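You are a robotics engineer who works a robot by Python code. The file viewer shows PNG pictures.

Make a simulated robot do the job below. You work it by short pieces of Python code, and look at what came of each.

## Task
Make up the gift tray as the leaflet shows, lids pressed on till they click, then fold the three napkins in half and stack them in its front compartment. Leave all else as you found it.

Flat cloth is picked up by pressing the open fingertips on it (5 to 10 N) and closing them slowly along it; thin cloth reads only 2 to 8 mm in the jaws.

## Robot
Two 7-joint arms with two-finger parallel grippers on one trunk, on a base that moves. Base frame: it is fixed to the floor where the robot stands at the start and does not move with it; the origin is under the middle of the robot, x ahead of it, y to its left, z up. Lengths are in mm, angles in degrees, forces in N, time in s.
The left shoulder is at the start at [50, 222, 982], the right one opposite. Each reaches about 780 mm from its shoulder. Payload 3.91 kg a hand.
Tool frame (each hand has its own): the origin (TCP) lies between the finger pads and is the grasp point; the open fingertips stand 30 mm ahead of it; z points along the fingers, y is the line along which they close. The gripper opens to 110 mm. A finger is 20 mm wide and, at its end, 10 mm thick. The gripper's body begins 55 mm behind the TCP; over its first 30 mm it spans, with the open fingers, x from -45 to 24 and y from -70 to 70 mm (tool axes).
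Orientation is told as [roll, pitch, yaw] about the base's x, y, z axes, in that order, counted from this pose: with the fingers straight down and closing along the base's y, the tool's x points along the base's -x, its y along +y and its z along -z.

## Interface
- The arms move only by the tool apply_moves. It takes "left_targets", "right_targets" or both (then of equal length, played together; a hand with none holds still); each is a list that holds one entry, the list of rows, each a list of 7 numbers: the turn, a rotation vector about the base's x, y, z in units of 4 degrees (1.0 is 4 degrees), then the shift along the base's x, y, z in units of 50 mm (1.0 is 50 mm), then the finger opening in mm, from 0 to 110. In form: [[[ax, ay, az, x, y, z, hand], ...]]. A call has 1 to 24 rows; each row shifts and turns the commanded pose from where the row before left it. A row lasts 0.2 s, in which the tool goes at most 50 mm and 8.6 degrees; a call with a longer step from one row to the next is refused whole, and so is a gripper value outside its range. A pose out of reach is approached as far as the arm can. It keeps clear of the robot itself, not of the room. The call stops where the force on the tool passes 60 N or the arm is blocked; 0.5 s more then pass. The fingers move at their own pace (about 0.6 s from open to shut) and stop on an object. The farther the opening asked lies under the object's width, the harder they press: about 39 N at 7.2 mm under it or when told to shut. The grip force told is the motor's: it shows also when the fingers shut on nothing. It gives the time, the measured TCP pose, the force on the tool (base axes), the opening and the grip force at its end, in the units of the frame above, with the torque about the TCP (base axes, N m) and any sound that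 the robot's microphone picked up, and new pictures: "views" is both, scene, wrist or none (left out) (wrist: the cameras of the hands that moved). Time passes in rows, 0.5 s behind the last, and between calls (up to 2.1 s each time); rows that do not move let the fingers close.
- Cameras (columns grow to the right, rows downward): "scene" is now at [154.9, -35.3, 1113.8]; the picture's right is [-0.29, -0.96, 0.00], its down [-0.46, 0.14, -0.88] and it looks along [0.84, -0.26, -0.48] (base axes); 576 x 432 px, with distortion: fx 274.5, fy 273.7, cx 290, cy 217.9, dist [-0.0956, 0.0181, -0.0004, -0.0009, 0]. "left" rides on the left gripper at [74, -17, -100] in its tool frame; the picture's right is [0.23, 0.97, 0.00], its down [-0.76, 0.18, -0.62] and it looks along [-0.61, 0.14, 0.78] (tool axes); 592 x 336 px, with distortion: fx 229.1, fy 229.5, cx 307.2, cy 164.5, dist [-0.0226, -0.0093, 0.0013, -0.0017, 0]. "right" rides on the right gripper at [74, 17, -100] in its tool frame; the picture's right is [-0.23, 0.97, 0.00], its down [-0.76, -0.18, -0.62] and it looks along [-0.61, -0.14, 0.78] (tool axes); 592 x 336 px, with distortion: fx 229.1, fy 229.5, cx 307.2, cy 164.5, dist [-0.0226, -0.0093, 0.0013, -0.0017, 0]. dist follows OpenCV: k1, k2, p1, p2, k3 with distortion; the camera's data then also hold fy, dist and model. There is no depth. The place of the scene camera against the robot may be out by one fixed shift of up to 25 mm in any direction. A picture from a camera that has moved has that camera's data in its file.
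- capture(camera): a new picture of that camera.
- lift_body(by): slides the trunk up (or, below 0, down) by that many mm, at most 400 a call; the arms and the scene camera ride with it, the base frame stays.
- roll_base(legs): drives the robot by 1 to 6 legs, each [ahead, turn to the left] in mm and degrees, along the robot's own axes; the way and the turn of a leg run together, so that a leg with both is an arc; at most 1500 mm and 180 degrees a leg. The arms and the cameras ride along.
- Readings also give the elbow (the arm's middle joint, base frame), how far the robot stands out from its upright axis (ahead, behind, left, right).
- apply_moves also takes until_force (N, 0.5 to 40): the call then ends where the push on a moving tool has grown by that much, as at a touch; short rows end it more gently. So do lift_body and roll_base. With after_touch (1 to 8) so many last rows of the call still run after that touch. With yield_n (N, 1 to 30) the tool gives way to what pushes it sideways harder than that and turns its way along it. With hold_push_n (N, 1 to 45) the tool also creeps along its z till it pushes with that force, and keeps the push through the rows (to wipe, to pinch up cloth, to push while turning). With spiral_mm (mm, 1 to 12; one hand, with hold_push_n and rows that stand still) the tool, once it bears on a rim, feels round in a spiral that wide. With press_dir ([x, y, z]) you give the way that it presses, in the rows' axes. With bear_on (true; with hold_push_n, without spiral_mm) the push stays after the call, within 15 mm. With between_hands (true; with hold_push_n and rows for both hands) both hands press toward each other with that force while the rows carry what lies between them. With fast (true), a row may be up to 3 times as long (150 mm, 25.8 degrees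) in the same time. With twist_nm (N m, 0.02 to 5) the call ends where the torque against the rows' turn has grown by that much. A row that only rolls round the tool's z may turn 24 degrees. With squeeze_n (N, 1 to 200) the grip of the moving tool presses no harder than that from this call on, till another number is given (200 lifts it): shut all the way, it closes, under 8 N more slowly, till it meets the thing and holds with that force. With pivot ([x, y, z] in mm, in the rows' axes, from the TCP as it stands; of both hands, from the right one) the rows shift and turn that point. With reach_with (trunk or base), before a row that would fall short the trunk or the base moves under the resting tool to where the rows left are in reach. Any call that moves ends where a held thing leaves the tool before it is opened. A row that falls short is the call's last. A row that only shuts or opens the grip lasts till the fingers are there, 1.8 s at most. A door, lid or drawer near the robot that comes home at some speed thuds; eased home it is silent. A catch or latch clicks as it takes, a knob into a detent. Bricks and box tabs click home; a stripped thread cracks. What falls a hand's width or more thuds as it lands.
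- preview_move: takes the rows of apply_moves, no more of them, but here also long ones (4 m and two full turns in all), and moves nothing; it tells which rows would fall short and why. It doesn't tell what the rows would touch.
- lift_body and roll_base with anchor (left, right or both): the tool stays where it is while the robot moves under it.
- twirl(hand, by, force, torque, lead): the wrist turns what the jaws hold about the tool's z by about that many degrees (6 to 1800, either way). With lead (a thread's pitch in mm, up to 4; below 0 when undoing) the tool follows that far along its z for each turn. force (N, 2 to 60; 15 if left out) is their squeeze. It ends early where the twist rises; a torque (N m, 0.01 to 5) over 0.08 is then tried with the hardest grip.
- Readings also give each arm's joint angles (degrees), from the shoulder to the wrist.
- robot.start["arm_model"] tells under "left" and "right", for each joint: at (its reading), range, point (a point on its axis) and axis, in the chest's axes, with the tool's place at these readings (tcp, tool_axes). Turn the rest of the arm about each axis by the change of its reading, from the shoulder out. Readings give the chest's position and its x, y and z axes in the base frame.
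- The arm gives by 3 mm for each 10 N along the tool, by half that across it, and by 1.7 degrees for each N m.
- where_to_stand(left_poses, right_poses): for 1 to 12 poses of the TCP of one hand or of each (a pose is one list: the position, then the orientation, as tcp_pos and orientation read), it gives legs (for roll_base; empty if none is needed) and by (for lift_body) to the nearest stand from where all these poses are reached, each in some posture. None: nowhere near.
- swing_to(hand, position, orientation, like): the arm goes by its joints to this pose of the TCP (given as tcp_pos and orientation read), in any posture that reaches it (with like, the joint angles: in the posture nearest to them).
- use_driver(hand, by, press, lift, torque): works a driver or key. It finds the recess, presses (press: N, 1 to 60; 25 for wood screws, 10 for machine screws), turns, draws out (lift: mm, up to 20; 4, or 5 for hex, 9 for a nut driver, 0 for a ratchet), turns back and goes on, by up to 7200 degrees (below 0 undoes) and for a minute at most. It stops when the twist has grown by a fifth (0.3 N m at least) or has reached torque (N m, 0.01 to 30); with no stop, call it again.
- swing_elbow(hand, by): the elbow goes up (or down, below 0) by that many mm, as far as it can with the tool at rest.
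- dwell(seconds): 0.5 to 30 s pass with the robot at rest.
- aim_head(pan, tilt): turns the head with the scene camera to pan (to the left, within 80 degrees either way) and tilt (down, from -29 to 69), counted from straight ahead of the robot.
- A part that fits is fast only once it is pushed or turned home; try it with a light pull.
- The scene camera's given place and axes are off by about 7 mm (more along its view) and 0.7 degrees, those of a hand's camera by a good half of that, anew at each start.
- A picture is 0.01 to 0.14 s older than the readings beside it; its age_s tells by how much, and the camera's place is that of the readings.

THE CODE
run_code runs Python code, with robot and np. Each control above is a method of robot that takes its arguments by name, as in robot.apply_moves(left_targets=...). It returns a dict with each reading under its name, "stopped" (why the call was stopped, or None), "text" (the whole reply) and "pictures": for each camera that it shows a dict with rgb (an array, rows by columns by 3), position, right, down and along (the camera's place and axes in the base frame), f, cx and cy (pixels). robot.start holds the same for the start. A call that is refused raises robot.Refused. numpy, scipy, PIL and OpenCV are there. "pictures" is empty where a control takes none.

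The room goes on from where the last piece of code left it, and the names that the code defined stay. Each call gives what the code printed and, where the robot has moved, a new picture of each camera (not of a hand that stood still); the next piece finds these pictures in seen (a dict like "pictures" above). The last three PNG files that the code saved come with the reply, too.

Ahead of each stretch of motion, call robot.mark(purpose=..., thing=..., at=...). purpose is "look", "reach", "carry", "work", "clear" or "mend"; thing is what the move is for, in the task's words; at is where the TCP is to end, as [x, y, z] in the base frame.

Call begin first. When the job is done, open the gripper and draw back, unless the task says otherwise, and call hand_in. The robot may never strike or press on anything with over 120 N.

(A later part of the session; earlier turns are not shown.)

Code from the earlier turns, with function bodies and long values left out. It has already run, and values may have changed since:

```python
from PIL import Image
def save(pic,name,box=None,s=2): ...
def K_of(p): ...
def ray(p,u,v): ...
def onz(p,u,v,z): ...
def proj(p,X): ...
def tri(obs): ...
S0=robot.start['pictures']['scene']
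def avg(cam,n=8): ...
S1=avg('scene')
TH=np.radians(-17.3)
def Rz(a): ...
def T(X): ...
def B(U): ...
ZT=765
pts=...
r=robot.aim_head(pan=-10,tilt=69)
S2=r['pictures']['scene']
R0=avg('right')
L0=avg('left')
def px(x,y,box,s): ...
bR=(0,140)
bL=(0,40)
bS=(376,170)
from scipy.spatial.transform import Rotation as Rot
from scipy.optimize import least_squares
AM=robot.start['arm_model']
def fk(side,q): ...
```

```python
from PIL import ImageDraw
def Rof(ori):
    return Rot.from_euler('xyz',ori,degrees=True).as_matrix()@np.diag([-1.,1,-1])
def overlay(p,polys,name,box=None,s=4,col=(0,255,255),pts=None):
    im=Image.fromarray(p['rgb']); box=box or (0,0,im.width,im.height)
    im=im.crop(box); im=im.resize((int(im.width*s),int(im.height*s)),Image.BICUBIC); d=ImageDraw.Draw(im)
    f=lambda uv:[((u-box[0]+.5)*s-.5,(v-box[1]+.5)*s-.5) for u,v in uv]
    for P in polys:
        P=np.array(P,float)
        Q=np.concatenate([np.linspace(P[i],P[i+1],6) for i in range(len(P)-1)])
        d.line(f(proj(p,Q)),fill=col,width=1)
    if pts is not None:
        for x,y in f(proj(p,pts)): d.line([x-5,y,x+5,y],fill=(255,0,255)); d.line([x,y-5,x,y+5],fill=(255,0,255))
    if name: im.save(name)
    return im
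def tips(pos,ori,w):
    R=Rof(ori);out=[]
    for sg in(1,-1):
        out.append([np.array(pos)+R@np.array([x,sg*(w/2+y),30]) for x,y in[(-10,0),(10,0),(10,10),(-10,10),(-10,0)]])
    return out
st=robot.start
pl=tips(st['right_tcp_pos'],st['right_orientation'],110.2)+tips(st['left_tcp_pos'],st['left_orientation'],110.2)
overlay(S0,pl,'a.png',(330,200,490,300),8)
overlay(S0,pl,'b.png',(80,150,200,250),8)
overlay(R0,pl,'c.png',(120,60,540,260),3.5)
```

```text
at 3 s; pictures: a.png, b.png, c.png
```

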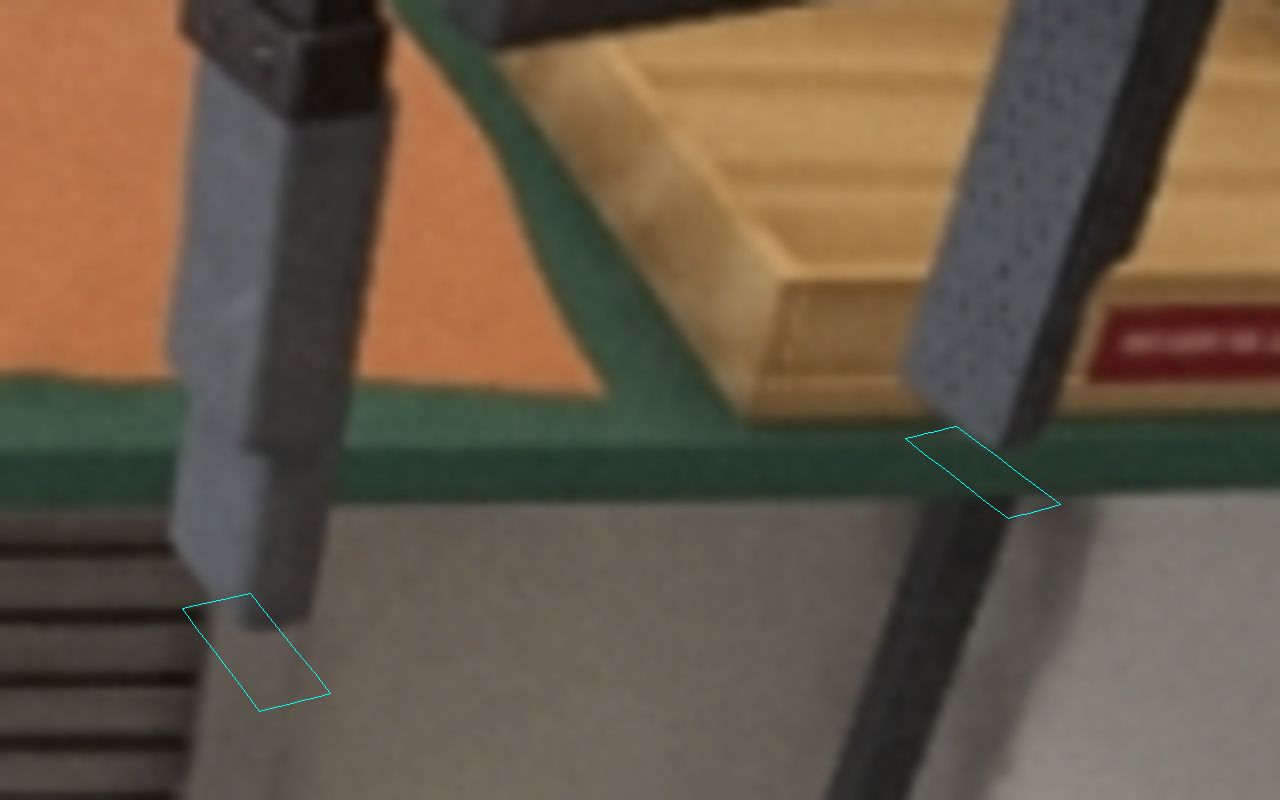

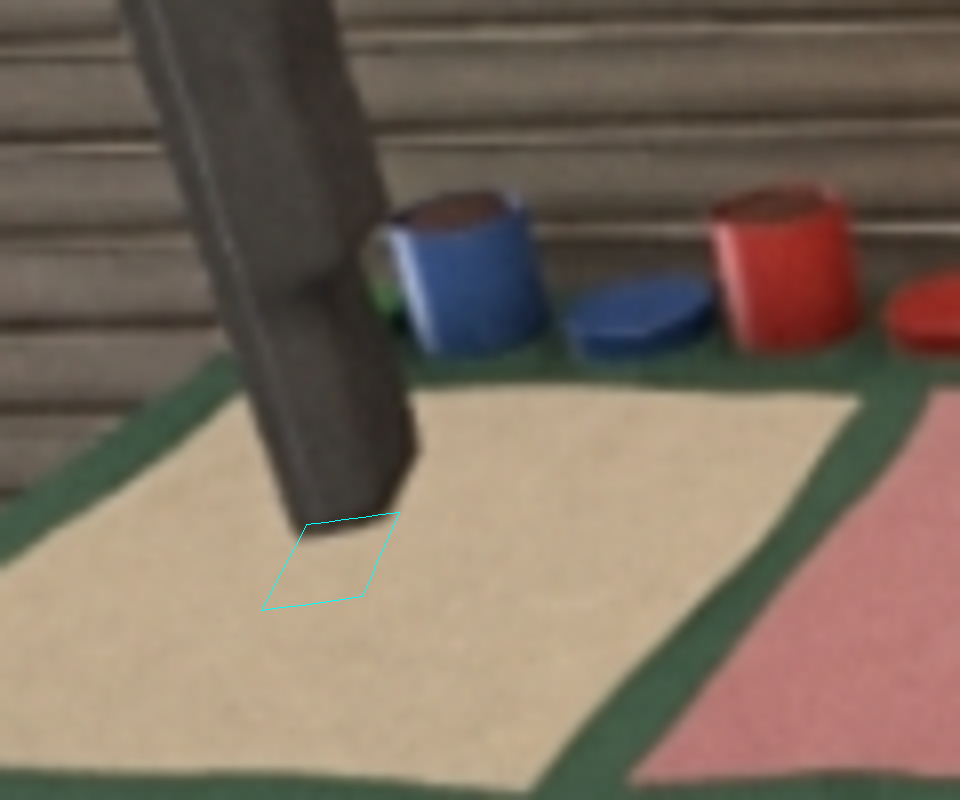

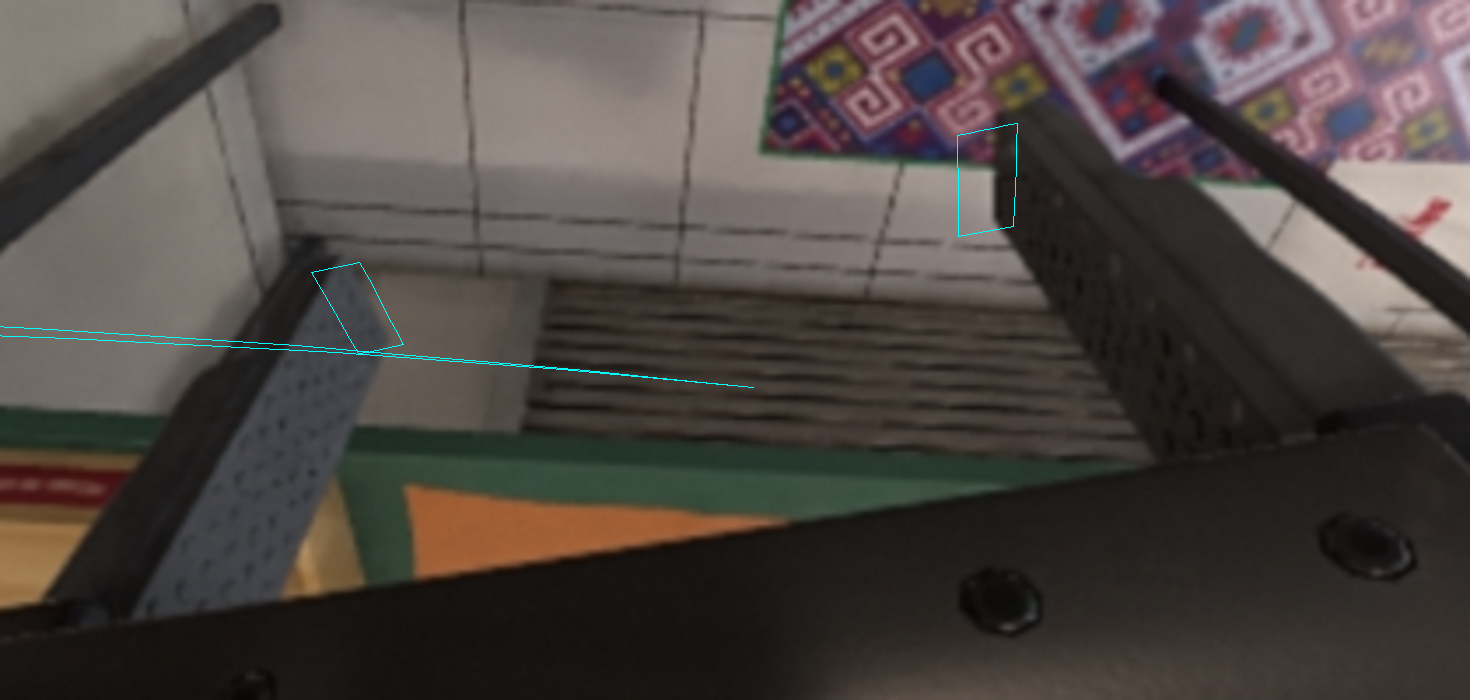

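```python
CAL={'scene':np.zeros(9),'left':np.zeros(6),'right':np.zeros(6)}
for p_,c in((S0,'scene'),(S1,'scene'),(S2,'scene'),(R0,'right'),(L0,'left')): p_['cam']=c; p_['hd']=0.
def cor(p,cal=None):
    cal=cal or CAL; c=cal[p['cam']]
    R=np.array([p['right'],p['down'],p['along']],float).T
    U,_,Vt=np.linalg.svd(R); R=U@Vt
    o=np.array(p['position'],float)+R@c[:3]
    if p['cam']=='scene': o=o+Rz(np.radians(p['hd']))@c[6:9]
    R=R@Rot.from_rotvec(np.radians(c[3:6])).as_matrix()
    q=dict(p); q.update(position=o,right=R[:,0],down=R[:,1],along=R[:,2]); return q
OBS=[]   # (pic,name or 3D,(u,v),sigma)
ONTAB=set(); ZGROUP={}
def ba(verbose=True,ztprior=None):
    global CAL,PTS,ZT,ZG
    names=sorted({o[1] for o in OBS if isinstance(o[1],str)})
    X0=[]
    for n in names:
        ob=[(cor(o[0]),*o[2]) for o in OBS if isinstance(o[1],str) and o[1]==n]
        X0.append(tri(ob)[0] if len(ob)>1 else onz(*ob[0],0 if ZGROUP.get(n)=='floor' else ZT))
    groups=sorted(set(ZGROUP[n] for n in names if n in ZGROUP))
    g0=[np.mean([X0[i][2] for i,n in enumerate(names) if ZGROUP.get(n)==g]) for g in groups]
    x0=np.r_[CAL['scene'],CAL['left'],CAL['right'],g0,np.ravel(X0)]
    sig=np.r_[4,4,6,.5,.5,.5,12,12,12,[2.5,2.5,3.5,.35,.35,.35]*2]
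    pics={}
    for k,o in enumerate(OBS): pics.setdefault(id(o[0]),[]).append(k)
    ng=len(groups); idx={n:i for i,n in enumerate(names)}
    def res(x):
        cal={'scene':x[:9],'left':x[9:15],'right':x[15:21]}; G=dict(zip(groups,x[21:21+ng])); X=x[21+ng:].reshape(-1,3)
        r=np.zeros((len(OBS),2))
        for ks in pics.values():
            q=cor(OBS[ks[0]][0],cal)
            P=[X[idx[OBS[k][1]]] if isinstance(OBS[k][1],str) else OBS[k][1] for k in ks]
            r[ks]=(proj(q,P)-np.array([OBS[k][2] for k in ks]))/np.array([OBS[k][3] for k in ks])[:,None]
        e=[(X[idx[n]][2]-G[ZGROUP[n]])/.5 for n in names if n in ZGROUP]
        if 'floor' in G: e.append(G['floor']/1.)
        if ztprior and 'tab' in G: e.append((G['tab']-ztprior[0])/ztprior[1])
        return np.r_[r.ravel(),x[:21]/sig,e]
    s=least_squares(res,x0,loss='soft_l1',f_scale=2,x_scale='jac')
    x=s.x; CAL={'scene':x[:9],'left':x[9:15],'right':x[15:21]}; ZG=dict(zip(groups,x[21:21+ng])); PTS=dict(zip(names,x[21+ng:].reshape(-1,3)))
    if 'tab' in ZG: ZT=ZG['tab']
    if verbose:
        for k,v in CAL.items(): print(k,np.array2string(v,precision=2))
        print(ZG); r=s.fun[:2*len(OBS)].reshape(-1,2); print('rms',np.sqrt((r**2).mean()))
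        for o,e in zip(OBS,r):
            if np.abs(e).max()>2: print('  big',o[0]['cam'],o[1],e)
        for n in names: print(n,T(PTS[n]))
def tipc(pos,ori,w,x,sg,outer): return np.array(pos)+Rof(ori)@np.array([x,sg*(w/2+10*outer),30])
rp,ro,lp,lo=st['right_tcp_pos'],st['right_orientation'],st['left_tcp_pos'],st['left_orientation']
for (x,sg,ou),uv in {(-10,1,1):(172,540),(10,1,1):(248,628),(10,1,0):(310,622),(-10,-1,0):(905,385),(10,-1,0):(1003,448),(10,-1,1):(1050,432)}.items():
    OBS.append((S0,tipc(rp,ro,110.2,x,sg,ou),px(*uv,(330,200),8),1.5))
for (x,sg,ou),uv in {(10,-1,0):(298,535),(10,-1,1):(385,522),(-10,-1,1):(422,450)}.items():
    OBS.append((S0,tipc(lp,lo,110.2,x,sg,ou),px(*uv,(80,150),8),1.5))
for (x,sg,ou),uv in {(10,-1,0):(335,255),(-10,-1,0):(380,345),(10,-1,1):(290,262),(10,1,0):(995,120),(-10,1,0):(995,215),(10,1,1):(1045,103)}.items():
    OBS.append((R0,tipc(rp,ro,110.2,x,sg,ou),px(*uv,(120,60),3.5),2))
for (x,sg,ou),uv in {(10,-1,0):(873,225),(-10,-1,0):(876,335),(10,-1,1):(825,215)}.items():
    OBS.append((L0,tipc(lp,lo,110.2,x,sg,ou),px(*uv,(0,40),4),2))
for n,obs in dict(
 n3FR=[(R0,*px(1175,292,bR,5)),(S0,*px(208,555,bS,7))],
 n3FL=[(L0,*px(555,390,bL,4)),(S0,*px(931,493,(100,150),5))],
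 n2FL=[(L0,*px(1098,605,bL,4)),(S0,*px(293,490,(100,150),5))],
 trayTopFR=[(R0,*px(102,315,bR,5)),(S0,*px(1295,437,bS,7))],
 trayBotFR=[(R0,*px(205,220,bR,5)),(S0,*px(1235,556,bS,7))],
 tabFR=[(R0,*px(57,188,bR,5)),(S0,*px(1402,572,bS,7))],
 post=[(L0,*px(243,760,bL,4)),(S0,*px(1130,113,(100,150),5))],
 rug=[(L0,*px(936,148,bL,4)),(S0,708/2.5,962/2.5),(S2,668/2.2,353/2.2),(R0,*px(760,153,(120,60),3.5))],
).items():
    for o in obs: OBS.append((o[0],n,o[1:],1.))
ZGROUP.update(n3FR='tab',n3FL='tab',n2FL='tab',trayBotFR='tab',tabFR='tab',rug='floor')
ba()
for k,(u,v) in pts.items(): print(k,T(onz(cor(S0),u/2.5,v/2.5,ZT)))
for k,(u,v) in dict(wallfloor1=(1085,830),wallfloor2=(1185,1060),shutter=(700,845),shutter2=(400,838),FL=(362,1050),FR=(1135,1050),BL=(432,862),BR=(1057,863)).items(): print(k,T(onz(cor(S0),u/2.5,v/2.5,0)))
```

```text
scene [  0.03   1.02   3.26  -0.22  -0.64   0.22 -10.42  -0.44  -1.89]
left [ 0.87  1.17 -0.83 -0.09  0.09 -0.03]
right [-0.08 -0.04 10.79 -0.1  -0.13 -0.06]
{'floor': np.float64(0.013030239049500507), 'tab': np.float64(780.5576541900165)}
rms 0.5458073579080561
n2FL [618.9 298.4 780.6]
n3FL [620.   25.6 780.6]
n3FR [ 614.4 -223.9  780.6]
post [922.9 -84.2 838.9]
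rug [767.1  53.5   0. ]
tabFR [ 595.7 -606.6  780.6]
trayBotFR [ 606.  -555.5  780.6]
trayTopFR [ 612.8 -563.4  819.2]
tFL [595.1 594.4 780.6]
tFR [ 596.1 -605.1  780.6]
tBL [925.1 591.4 780.6]
n1FL [617.6 569.9 780.6]
n1FR [612.7 323.  780.6]
n1BR [861.9 316.1 780.6]
n2FL [619.1 297.2 780.6]
n2FR [612.8  50.2 780.6]
n2BL [869.9 294.8 780.6]
n2BR [866.8  42.1 780.6]
n3FL [619.9  24.  780.6]
n3FR [ 613.5 -222.5  780.6]
n3BL [872.2  15.8 780.6]
blue [915.7 490.6 780.6]
bluelid [926.5 429.5 780.6]
red [918.6 365.1 780.6]
redlid [926.4 300.1 780.6]
yel [918.8 235.2 780.6]
yellid [923.9 170.6 780.6]
green [923.  106.5 780.6]
rackL [883.7  53.3 780.6]
trayFL [ 601.5 -256.4  780.6]
trayFR [ 602.2 -552.9  780.6]
wallfloor1 [1011.3 -672.9    0. ]
wallfloor2 [ 594.6 -651.6    0. ]
shutter [991.   75.6   0. ]
shutter2 [990.1 657.8   0. ]
FL [608.8 562.5   0. ]
FR [ 612.5 -583.1    0. ]
BL [939.6 574.6   0. ]
BR [ 939.7 -588.2    0. ]
at 3 s; pictures: none, as the robot has not moved
```

```python
def Rtool(yaw,tilt=0,roll=0):
    # table-frame tool rotation: yaw about z; tilt>0 points the fingers forward (away from the camera side)
    return Rz(np.radians(yaw))@Rot.from_euler('y',-tilt,degrees=True).as_matrix()@Rot.from_euler('x',roll,degrees=True).as_matrix()@np.diag([-1.,1,-1])
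def ik(side,stand,P,R,q0=None,w=0.02):
    u,v,h,zc=stand; Rr=Rz(np.radians(h))
    p=Rr.T@(np.array(P,float)-[u,v,zc]); Rt=Rr.T@R
    m=AM[side]; lo,hi=np.array(m['range']).T
    q0=np.array(m['at'] if q0 is None else q0,float)
    def f(q):
        t,Rq,_=fk(side,q)
        return np.r_[t-p,np.degrees(Rot.from_matrix(Rq@Rt.T).as_rotvec())*3,w*(q-q0)]
    s=least_squares(f,np.clip(q0,lo+3,hi-3),bounds=(lo+2,hi-2))
    el=Rr@fk(side,s.x)[2][3]+[u,v,zc]
    return s.x,np.linalg.norm(s.fun[:6]),el
tg=[('div',(920,-410,840),-90),('slot',(810,-405,850),-90),('post',(923,-84,850),-60),('h1',(850,-300,850),-70),('h4',(850,-510,850),-70),('green',(923,106,835),0),('yel',(919,235,835),20),('red',(919,365,835),30),('blid',(926,430,812),40),('blue',(916,490,835),40),('glid',(925,555,812),50)]
for stand in [(390,-20,-70,1060),(390,-20,-45,1060)]:
    print(stand);q=None
    for n,P,y in tg:
        q,e,el=ik('left',stand,P,Rtool(y),q); print(f'{n:6s}',q.round(),round(e,1),el.round())
```

```text
(390, -20, -70, 1060)
div    [  94.   50. -103.   74.  -90.   80. -170.] 27.1 [ 888. -112. 1070.]
slot   [  95.   46. -101.   85.  -86.   83. -162.] 0.0 [ 881. -127. 1075.]
post   [  93.  112.  -96.  121.  -93.   88. -161.] 0.0 [ 849.  195. 1053.]
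h1     [  91.   68.  -95.  105.  -91.   86. -143.] 0.0 [ 913.  -19. 1061.]
h4     [  89.   22.  -93.   36.  -88.   87. -166.] 0.1 [ 800. -226. 1053.]
green  [  78.  145.  -96.  121.  -88.   73. -135.] 0.0 [ 714.  287. 1108.]
yel    [  33.  145. -112.  107.  -35.   35. -169.] 0.1 [ 746.  197. 1252.]
red    [  52.  145. -123.   82.  -41.   51. -170.] 11.2 [ 724.  252. 1195.]
blid   [  71.  145. -125.   61.  -49.   62. -170.] 1.9 [ 712.  283. 1127.]
blue   [  84.  145. -111.   43.  -72.   77. -170.] 21.3 [ 711.  291. 1079.]
glid   [  95.  143. -101.   28.  -90.   75. -170.] 38.4 [ 721.  287. 1036.]
(390, -20, -45, 1060)
div    [  93.   10. -106.   52.  -90.   71. -170.] 62.5 [ 816.  -83. 1070.]
slot   [  90.    6.  -95.   57.  -90.   83. -170.] 19.9 [ 801. -102. 1060.]
post   [  92.   68.  -97.  105.  -90.   85. -158.] 0.0 [ 865.  198. 1063.]
h1     [  91.   26.  -95.   77.  -88.   86. -154.] 0.0 [ 858.  -12. 1061.]
h4     [  88.  -14.  -95.   17.  -90.   74. -170.] 57.3 [ 720. -163. 1050.]
green  [  86.  102.  -94.  116.  -93.   83. -121.] 0.0 [ 760.  341. 1062.]
yel    [  86.  121.  -95.  111.  -91.   81. -124.] 0.0 [ 676.  385. 1068.]
red    [  87.  129.  -96.   94.  -89.   81. -140.] 0.0 [ 635.  395. 1067.]
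blid   [  90.  127. -101.   79.  -87.   79. -143.] 0.0 [ 645.  393. 1057.]
blue   [  89.  126.  -97.   66.  -86.   83. -156.] 0.0 [ 646.  393. 1061.]
glid   [  98.  115. -106.   35.  -84.   82. -165.] 0.0 [ 704.  374. 1040.]
at 3 s; pictures: none, as the robot has not moved
```

```python
tgR=[('div',(920,-410,840),-90),('slot',(810,-405,850),-90),('post',(923,-84,850),-90),('h1',(850,-300,850),-90),('h4',(850,-510,850),-90),('green',(923,106,835),-20),('yel',(919,235,835),0),('red',(919,365,835),10),('blid',(926,430,812),20),('blue',(916,490,835),30),('glid',(925,555,812),30)]
for stand in [(390,30,15,1060),(390,30,45,1060),(390,60,70,1060)]:
    print(stand);q=None
    for n,P,y in tgR:
        q,e,el=ik('right',stand,P,Rtool(y),q); print(f'{n:6s}',q.round(),round(e,1),el.round())
```

```text
(390, 30, 15, 1060)
div    [ 114.   80. -125.   76.  -83.   80.  -81.] 0.0 [ 636. -434. 1077.]
slot   [ 115.  104. -113.  104.  -95.   92.  -74.] 0.0 [ 528. -467. 1031.]
post   [  99.   47. -107.   92.  -84.   80.  -32.] 0.0 [ 756. -315. 1088.]
h1     [ 101.   88. -105.  108.  -91.   86.  -55.] 0.0 [ 604. -450. 1061.]
h4     [ 102.   95. -104.   75.  -90.   87.  -96.] 0.0 [ 566. -462. 1053.]
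green  [ 91.  15. -98.  67. -86.  83. -93.] 0.0 [ 793. -150. 1060.]
yel    [  86.  -21.  -92.   16.  -90.   86. -128.] 1.6 [ 724.   19. 1042.]
red    [  85.  -21.  -90.   28.  -95.   69. -125.] 73.8 [ 724.   19. 1037.]
blid   [  81.  -21.  -90.   31.  -99.   58. -132.] 118.2 [ 722.   19. 1019.]
blue   [  83.  -21.  -90.   35.  -99.   52. -137.] 154.2 [ 723.   19. 1025.]
glid   [  79.  -21.  -90.   37. -103.   43. -135.] 205.3 [ 720.   18. 1008.]
(390, 30, 45, 1060)
div    [ 105.  130.  -96.   83. -100.   94.  -92.] 0.0 [ 633. -382. 1014.]
slot   [  44.  145. -101.  105.  -54.   48. -103.] 0.1 [ 599. -339. 1226.]
post   [ 56. 102. -65. 117. -88.  80. -29.] 0.0 [ 769. -323. 1091.]
h1     [ 68. 139. -91. 117. -82.  69. -69.] 0.0 [ 591. -379. 1139.]
h4     [  78.  137.  -98.   72.  -77.   77. -112.] 0.0 [ 595. -387. 1099.]
green  [ 88.  65. -94. 103. -92.  84. -77.] 0.0 [ 869. -176. 1054.]
yel    [ 88.  41. -94.  81. -91.  85. -94.] 0.0 [ 878.  -50. 1050.]
red    [  87.    9.  -92.   37.  -89.   86. -118.] 0.0 [ 813.   97. 1045.]
blid   [  84.   -8.  -89.    8.  -93.   78. -139.] 27.2 [ 746.  156. 1031.]
blue   [  86.  -11.  -89.    8.  -94.   73. -146.] 57.2 [ 731.  167. 1041.]
glid   [  83.  -13.  -88.    8.  -96.   61. -143.] 101.6 [ 721.  170. 1027.]
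(390, 60, 70, 1060)
div    [  68.  145. -126.   56.  -43.   65. -126.] 0.0 [ 713. -240. 1138.]
slot   [  44.  145. -145.   79.  -12.   48. -144.] 21.9 [ 725. -196. 1220.]
post   [   1.  145.  -91.  120.   -2.   25. -109.] 0.0 [ 790.  -37. 1292.]
h1     [  28.  145. -134.  100.    1.   36. -146.] 0.0 [ 745. -147. 1261.]
h4     [  88.  139. -145.    9.  -34.   84. -154.] 1.9 [ 733. -243. 1052.]
green  [ 101.  117. -105.  122.  -97.   89.  -84.] 0.0 [ 835. -169. 1032.]
yel    [ 100.   90. -106.  110.  -92.   84.  -89.] 0.0 [ 903.  -51. 1058.]
red    [  96.   64. -104.   87.  -87.   81.  -98.] 0.0 [ 910.   80. 1069.]
blid   [  91.   50. -103.   68.  -85.   78. -113.] 0.0 [ 890.  149. 1058.]
blue   [  91.   37. -101.   49.  -82.   83. -128.] 0.0 [ 855.  210. 1060.]
glid   [  85.   14.  -98.    8.  -82.   80. -147.] 16.2 [ 767.  287. 1031.]
at 3 s; pictures: none, as the robot has not moved
```

```python
def upd(r):
    global ST
    ST={k:v for k,v in r.items() if k!='pictures'}; return r
def heading():
    a=np.array(ST['chest axes']); return np.degrees(np.arctan2(a[0][1],a[0][0]))
def shot(cam,n=6):
    p=avg(cam,n); p['cam']=cam; p['hd']=ST['robot x, y, heading'][2]
    if cam!='scene': p['tcp']=np.array(ST[cam+'_tcp_pos']); p['ori']=np.array(ST[cam+'_orientation']); p['w']=ST[cam+'_width']
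    return p
def brief(sides=('right',)):
    x,y,h=ST['robot x, y, heading']
    print('t',ST['time_s'],'stopped',ST['stopped'],'base',T([x,y,0])[:2],round(h-np.degrees(TH),1),'chest',T(ST['chest position']))
    for s in sides:
        o=np.array(ST[s+'_orientation'],float); o[2]-=np.degrees(TH)
        print(' ',s,'tcp',T(ST[s+'_tcp_pos']),'ori',o,'F',T(ST[s+'_wrist_force']),'M',np.array2string(T(ST[s+'_torque']),precision=2),'w',ST[s+'_width'],'g',ST[s+'_grasp_force'],'\n    q',np.round(ST[s+'_joint angles']),'elbow',T(ST[s+'_elbow']))
    for l in ST['text'].split('\n'):
        if any(k in l.lower() for k in('sound','heard','click','thud','short','touch','mean','note')): print('  >>',l)
robot.mark(purpose="reach",thing="divider of the gift tray",at=B([724,-176,1057]).tolist())
r=upd(robot.aim_head(pan=-35,tilt=40))
r=upd(robot.lift_body(by=100))
r=upd(robot.roll_base(legs=[[385,-20]])); print(r['text'])
brief(('left','right'))
S3=shot('scene'); save(S3,'a.png',s=2.5)
```

```text
time_s: 9.0
left_tcp_pos: [777.9, -106.7, 1133.1]
left_orientation: [0.0, 0.0, -20.5]
left_wrist_force: [2.7, 1.8, -0.8]
left_torque: [-0.02, 0.39, 0.12]
left_width: 110.2
left_grasp_force: 0.1
left_joint angles: [135.3, 28.8, -103.6, 92.8, -50.4, 97.9, -117.9]
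left_elbow: [725.9, 173.0, 1271.0]
right_tcp_pos: [609.0, -397.5, 1057.2]
right_orientation: [0.0, -0.1, -20.6]
right_wrist_force: [-0.2, -0.5, -0.9]
right_torque: [0.06, 0.06, 0.09]
right_width: 110.2
right_grasp_force: 0.0
right_joint angles: [132.6, 58.3, -104.6, 119.7, -60.2, 98.4, -119.2]
right_elbow: [381.0, -567.0, 1195.0]
trunk travel left (down, up): [-324.0, 158.0]
robot x, y, heading: [379.1, -68.3, -20.3]
stands out: [440.0, 290.0, 420.0, 530.0]
chest position: [375.6, -68.2, 1082.1]
chest axes: [[0.9362, -0.3514, -0.0002], [0.3514, 0.9362, -0.0001], [0.0002, 0.0, 1.0]]
head pan, tilt: [-35.0, 40.0]
t 9.0 stopped None base [382.3  47.5] -3.0 chest [ 378.9   46.6 1082.1]
  left tcp [ 774.4  129.5 1133.1] ori [ 0.   0.  -3.2] F [ 2.   2.5 -0.8] M [-0.14  0.37  0.12] w 110.2 g 0.1 
    q [ 135.   29. -104.   93.  -50.   98. -118.] elbow [ 641.6  381.  1271. ]
  right tcp [ 699.7 -198.4 1057.2] ori [ 0.  -0.1 -3.3] F [-0.  -0.5 -0.9] M [0.04 0.08 0.09] w 110.2 g 0.0 
    q [ 133.   58. -105.  120.  -60.   98. -119.] elbow [ 532.4 -428.  1195. ]
at 9 s; pictures: scene, right, left, a.png
```

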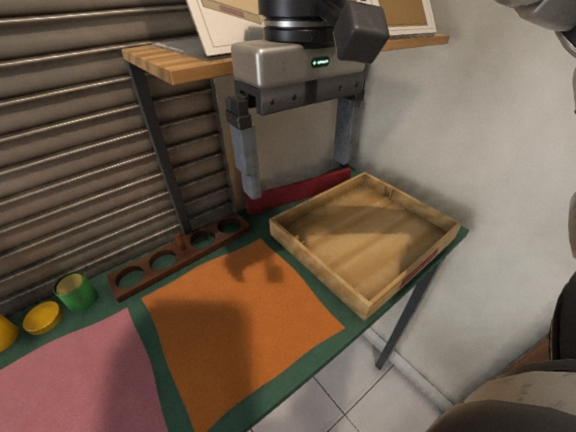

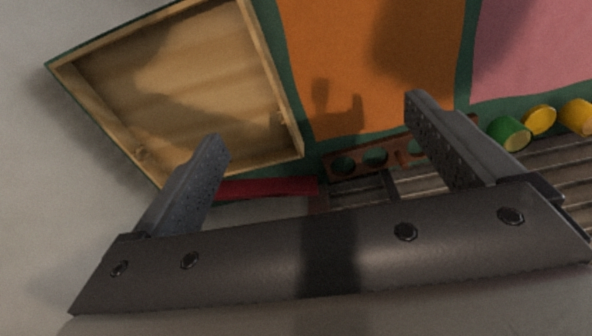

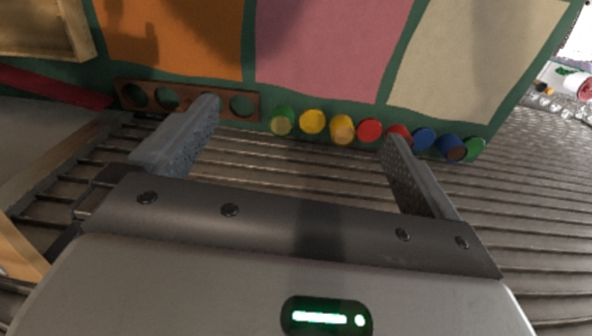

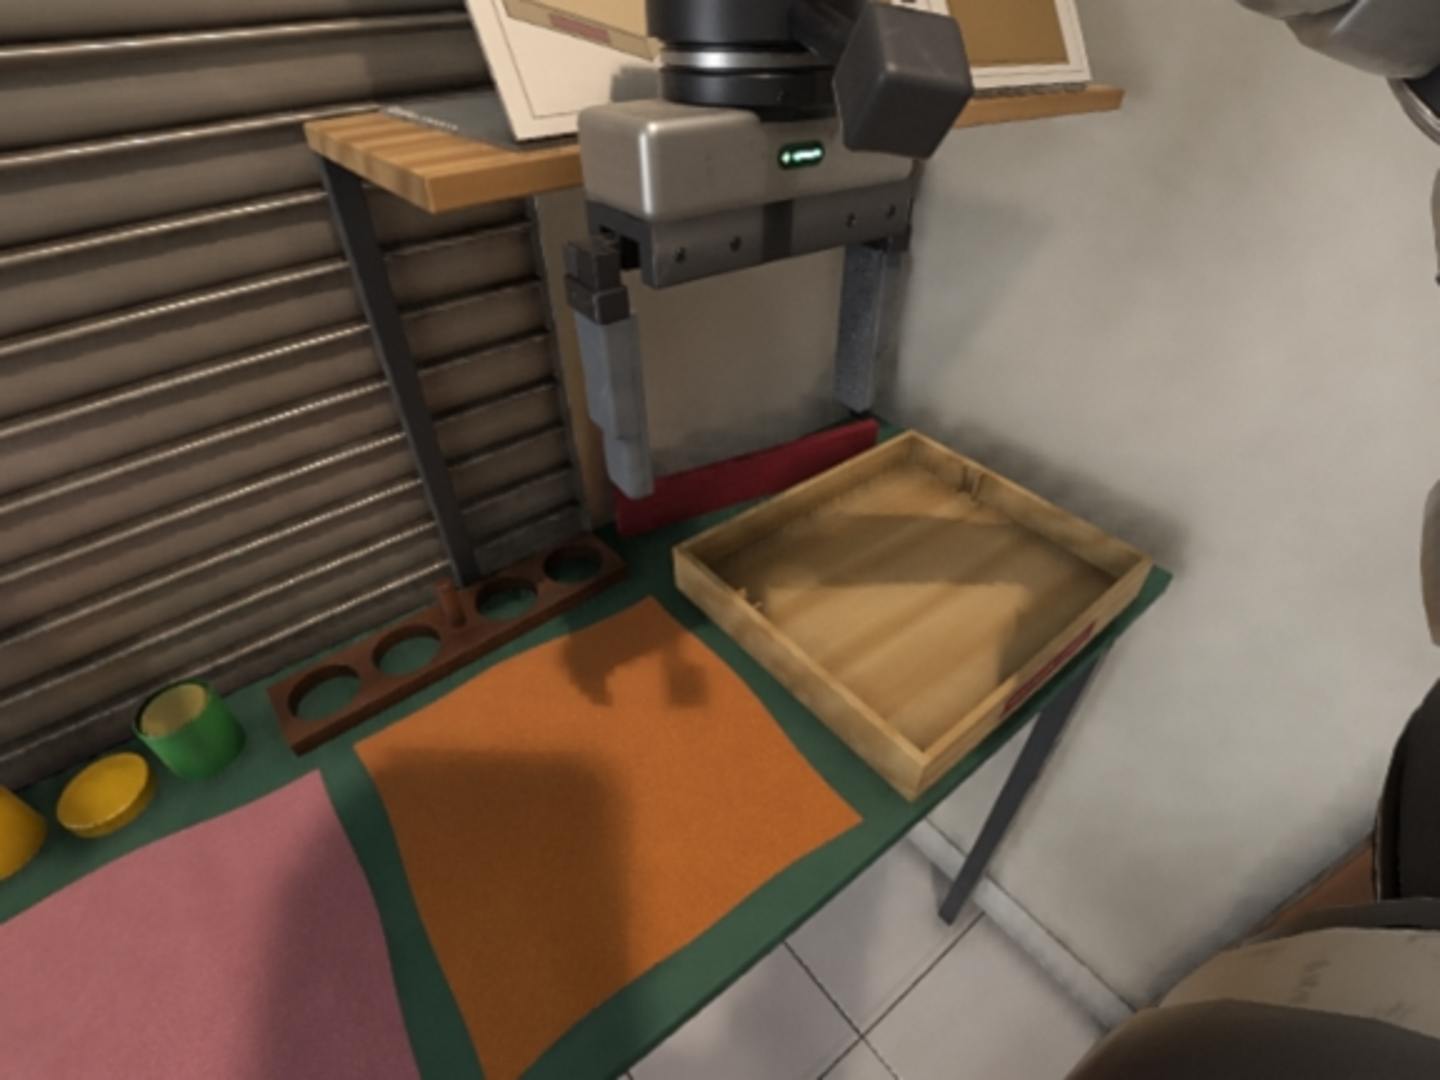

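```python
def shot(cam,n=6):
    p=avg(cam,n); p['cam']=cam; p['hd']=heading()
    if cam!='scene': p['tcp']=np.array(ST[cam+'_tcp_pos']); p['ori']=np.array(ST[cam+'_orientation']); p['w']=ST[cam+'_width']
    return p
S3['hd']=heading()
R3=shot('right');L3=shot('left')
def zoom(p,name,box,s,g=1.0):
    im=Image.fromarray(p['rgb']).crop(box); im=im.resize((int(im.width*s),int(im.height*s)),Image.BICUBIC)
    if g!=1: im=Image.fromarray((255*(np.asarray(im)/255.)**g).astype(np.uint8))
    im.save(name)
zoom(S3,'a.png',(235,155,475,330),6,.75)
zoom(R3,'b.png',(35,0,345,215),5,.7)
zoom(S3,'c.png',(0,190,280,350),5.5,.7)
```

```text
at 9 s; pictures: a.png, b.png, c.png
```

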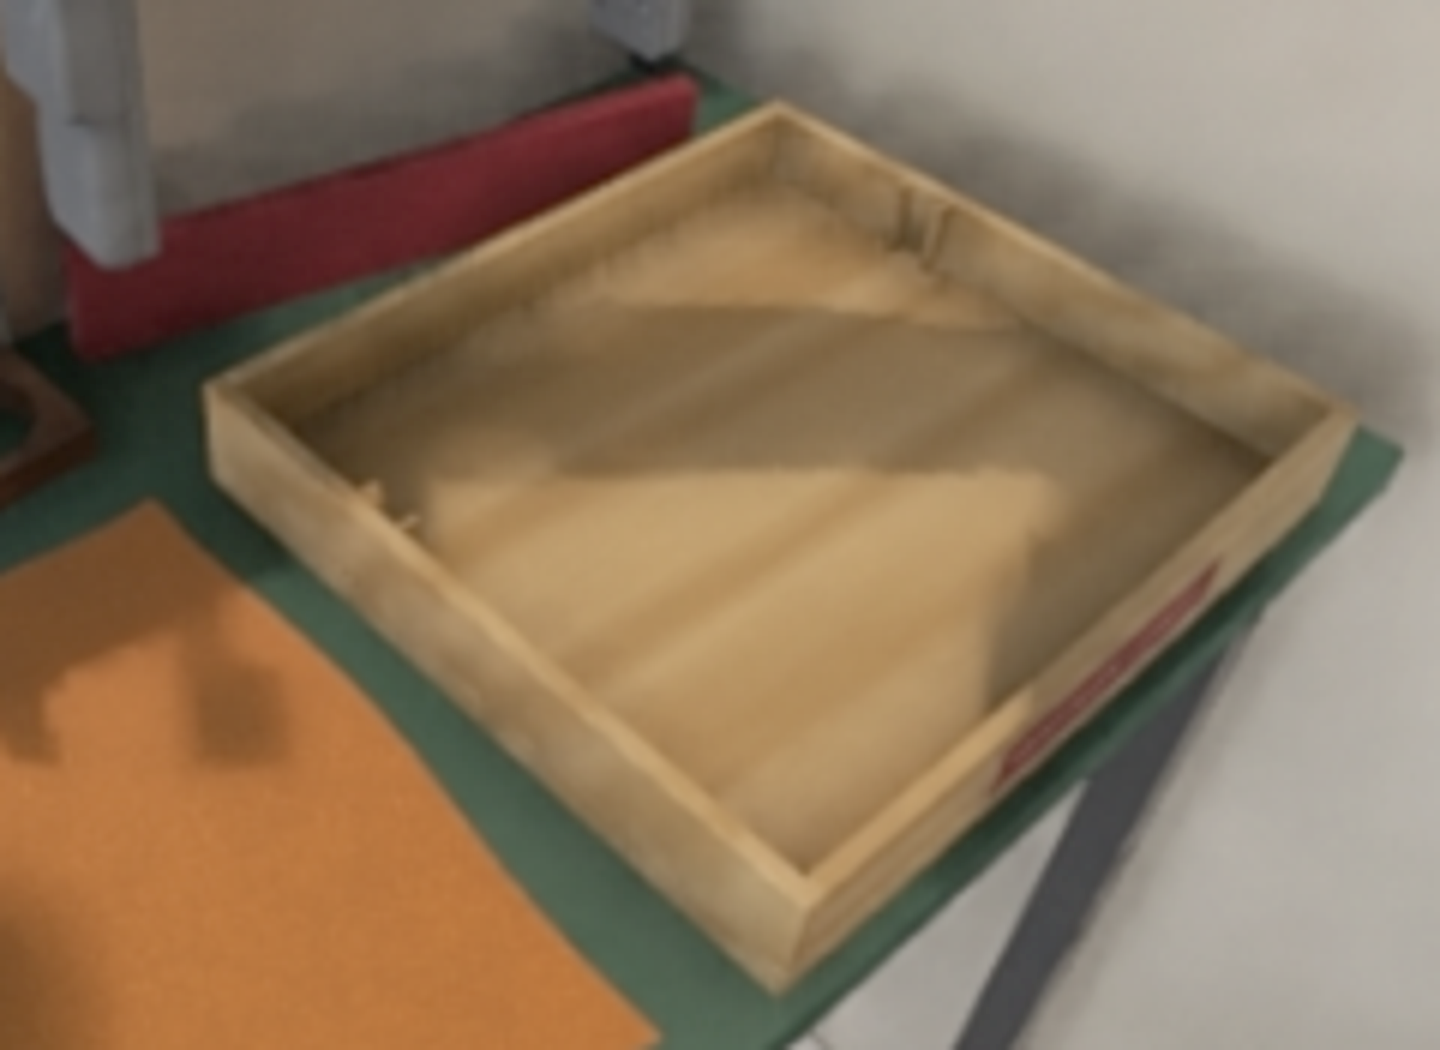

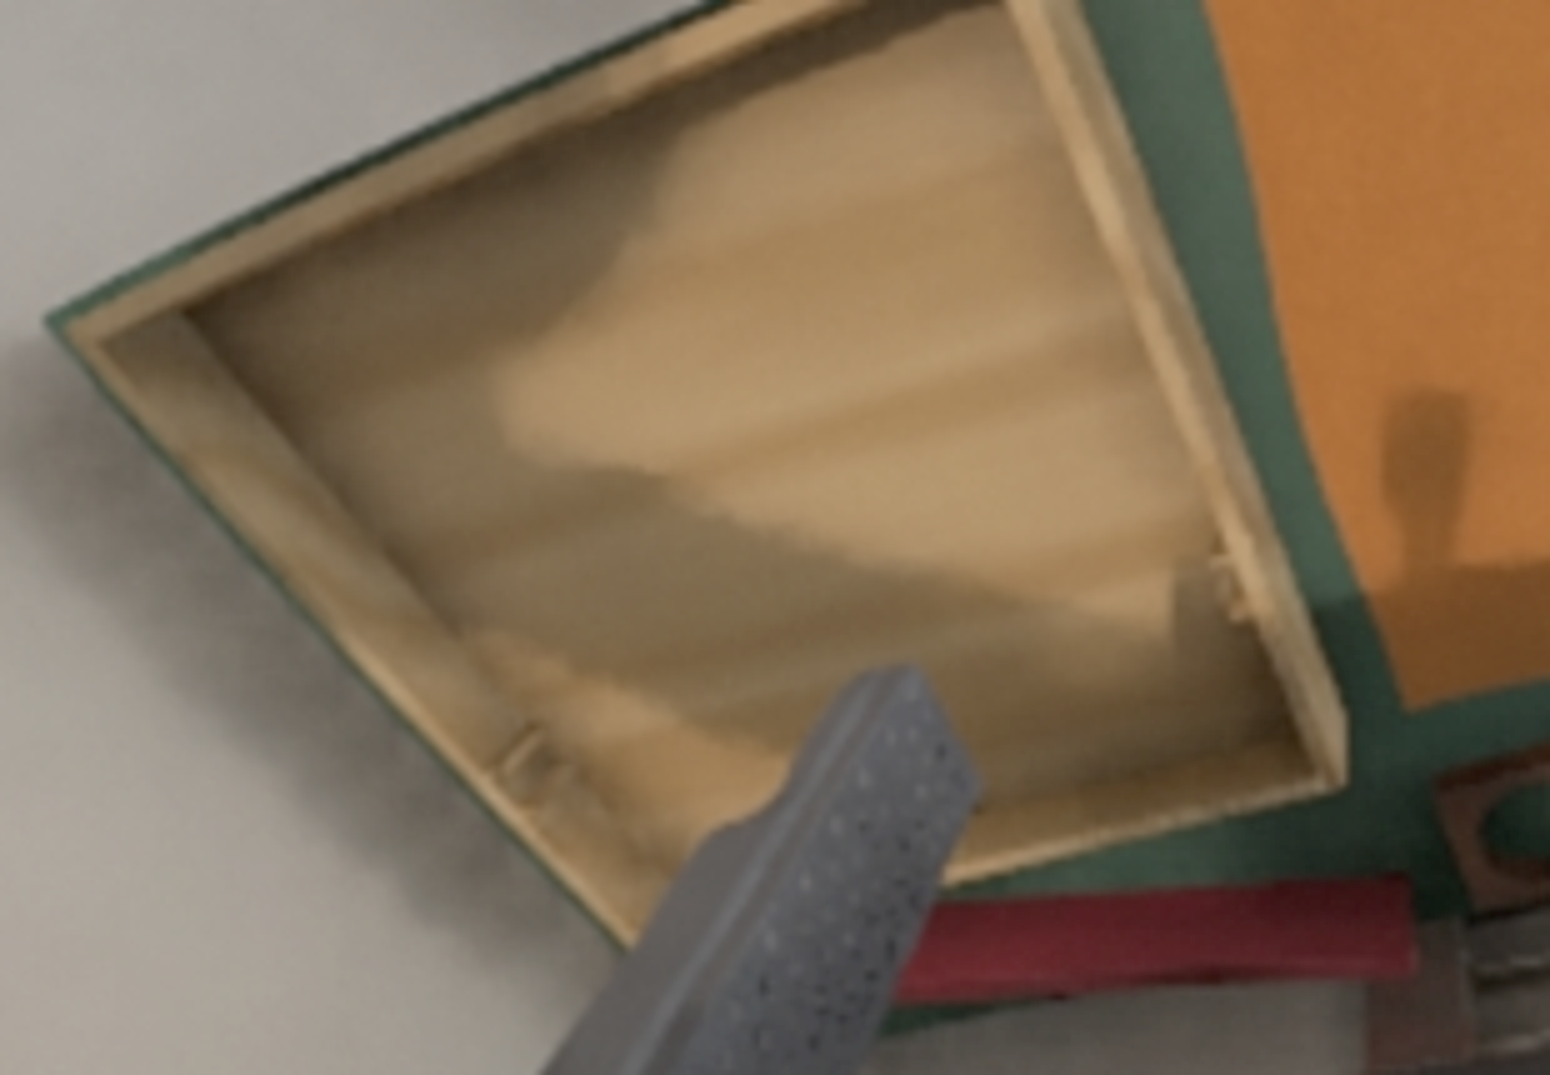

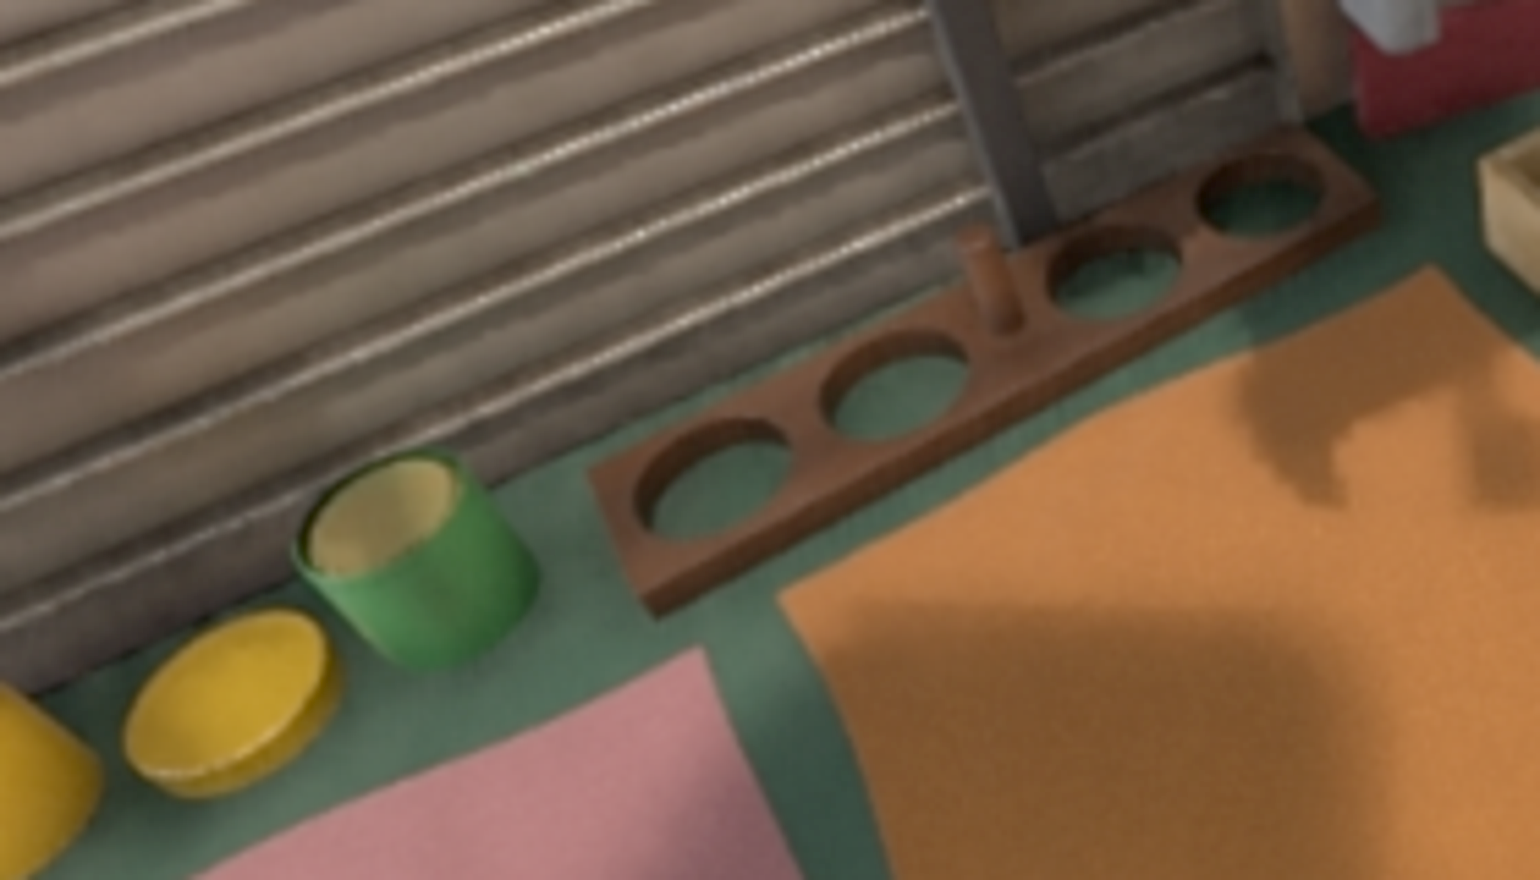

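```python
zoom(R3,'a.png',(292,60,592,220),5,.7)
zoom(L3,'b.png',(0,0,300,160),5,.7)
zoom(L3,'c.png',(250,0,592,180),4.5,.7)
```

```text
at 9 s; pictures: a.png, b.png, c.png
```

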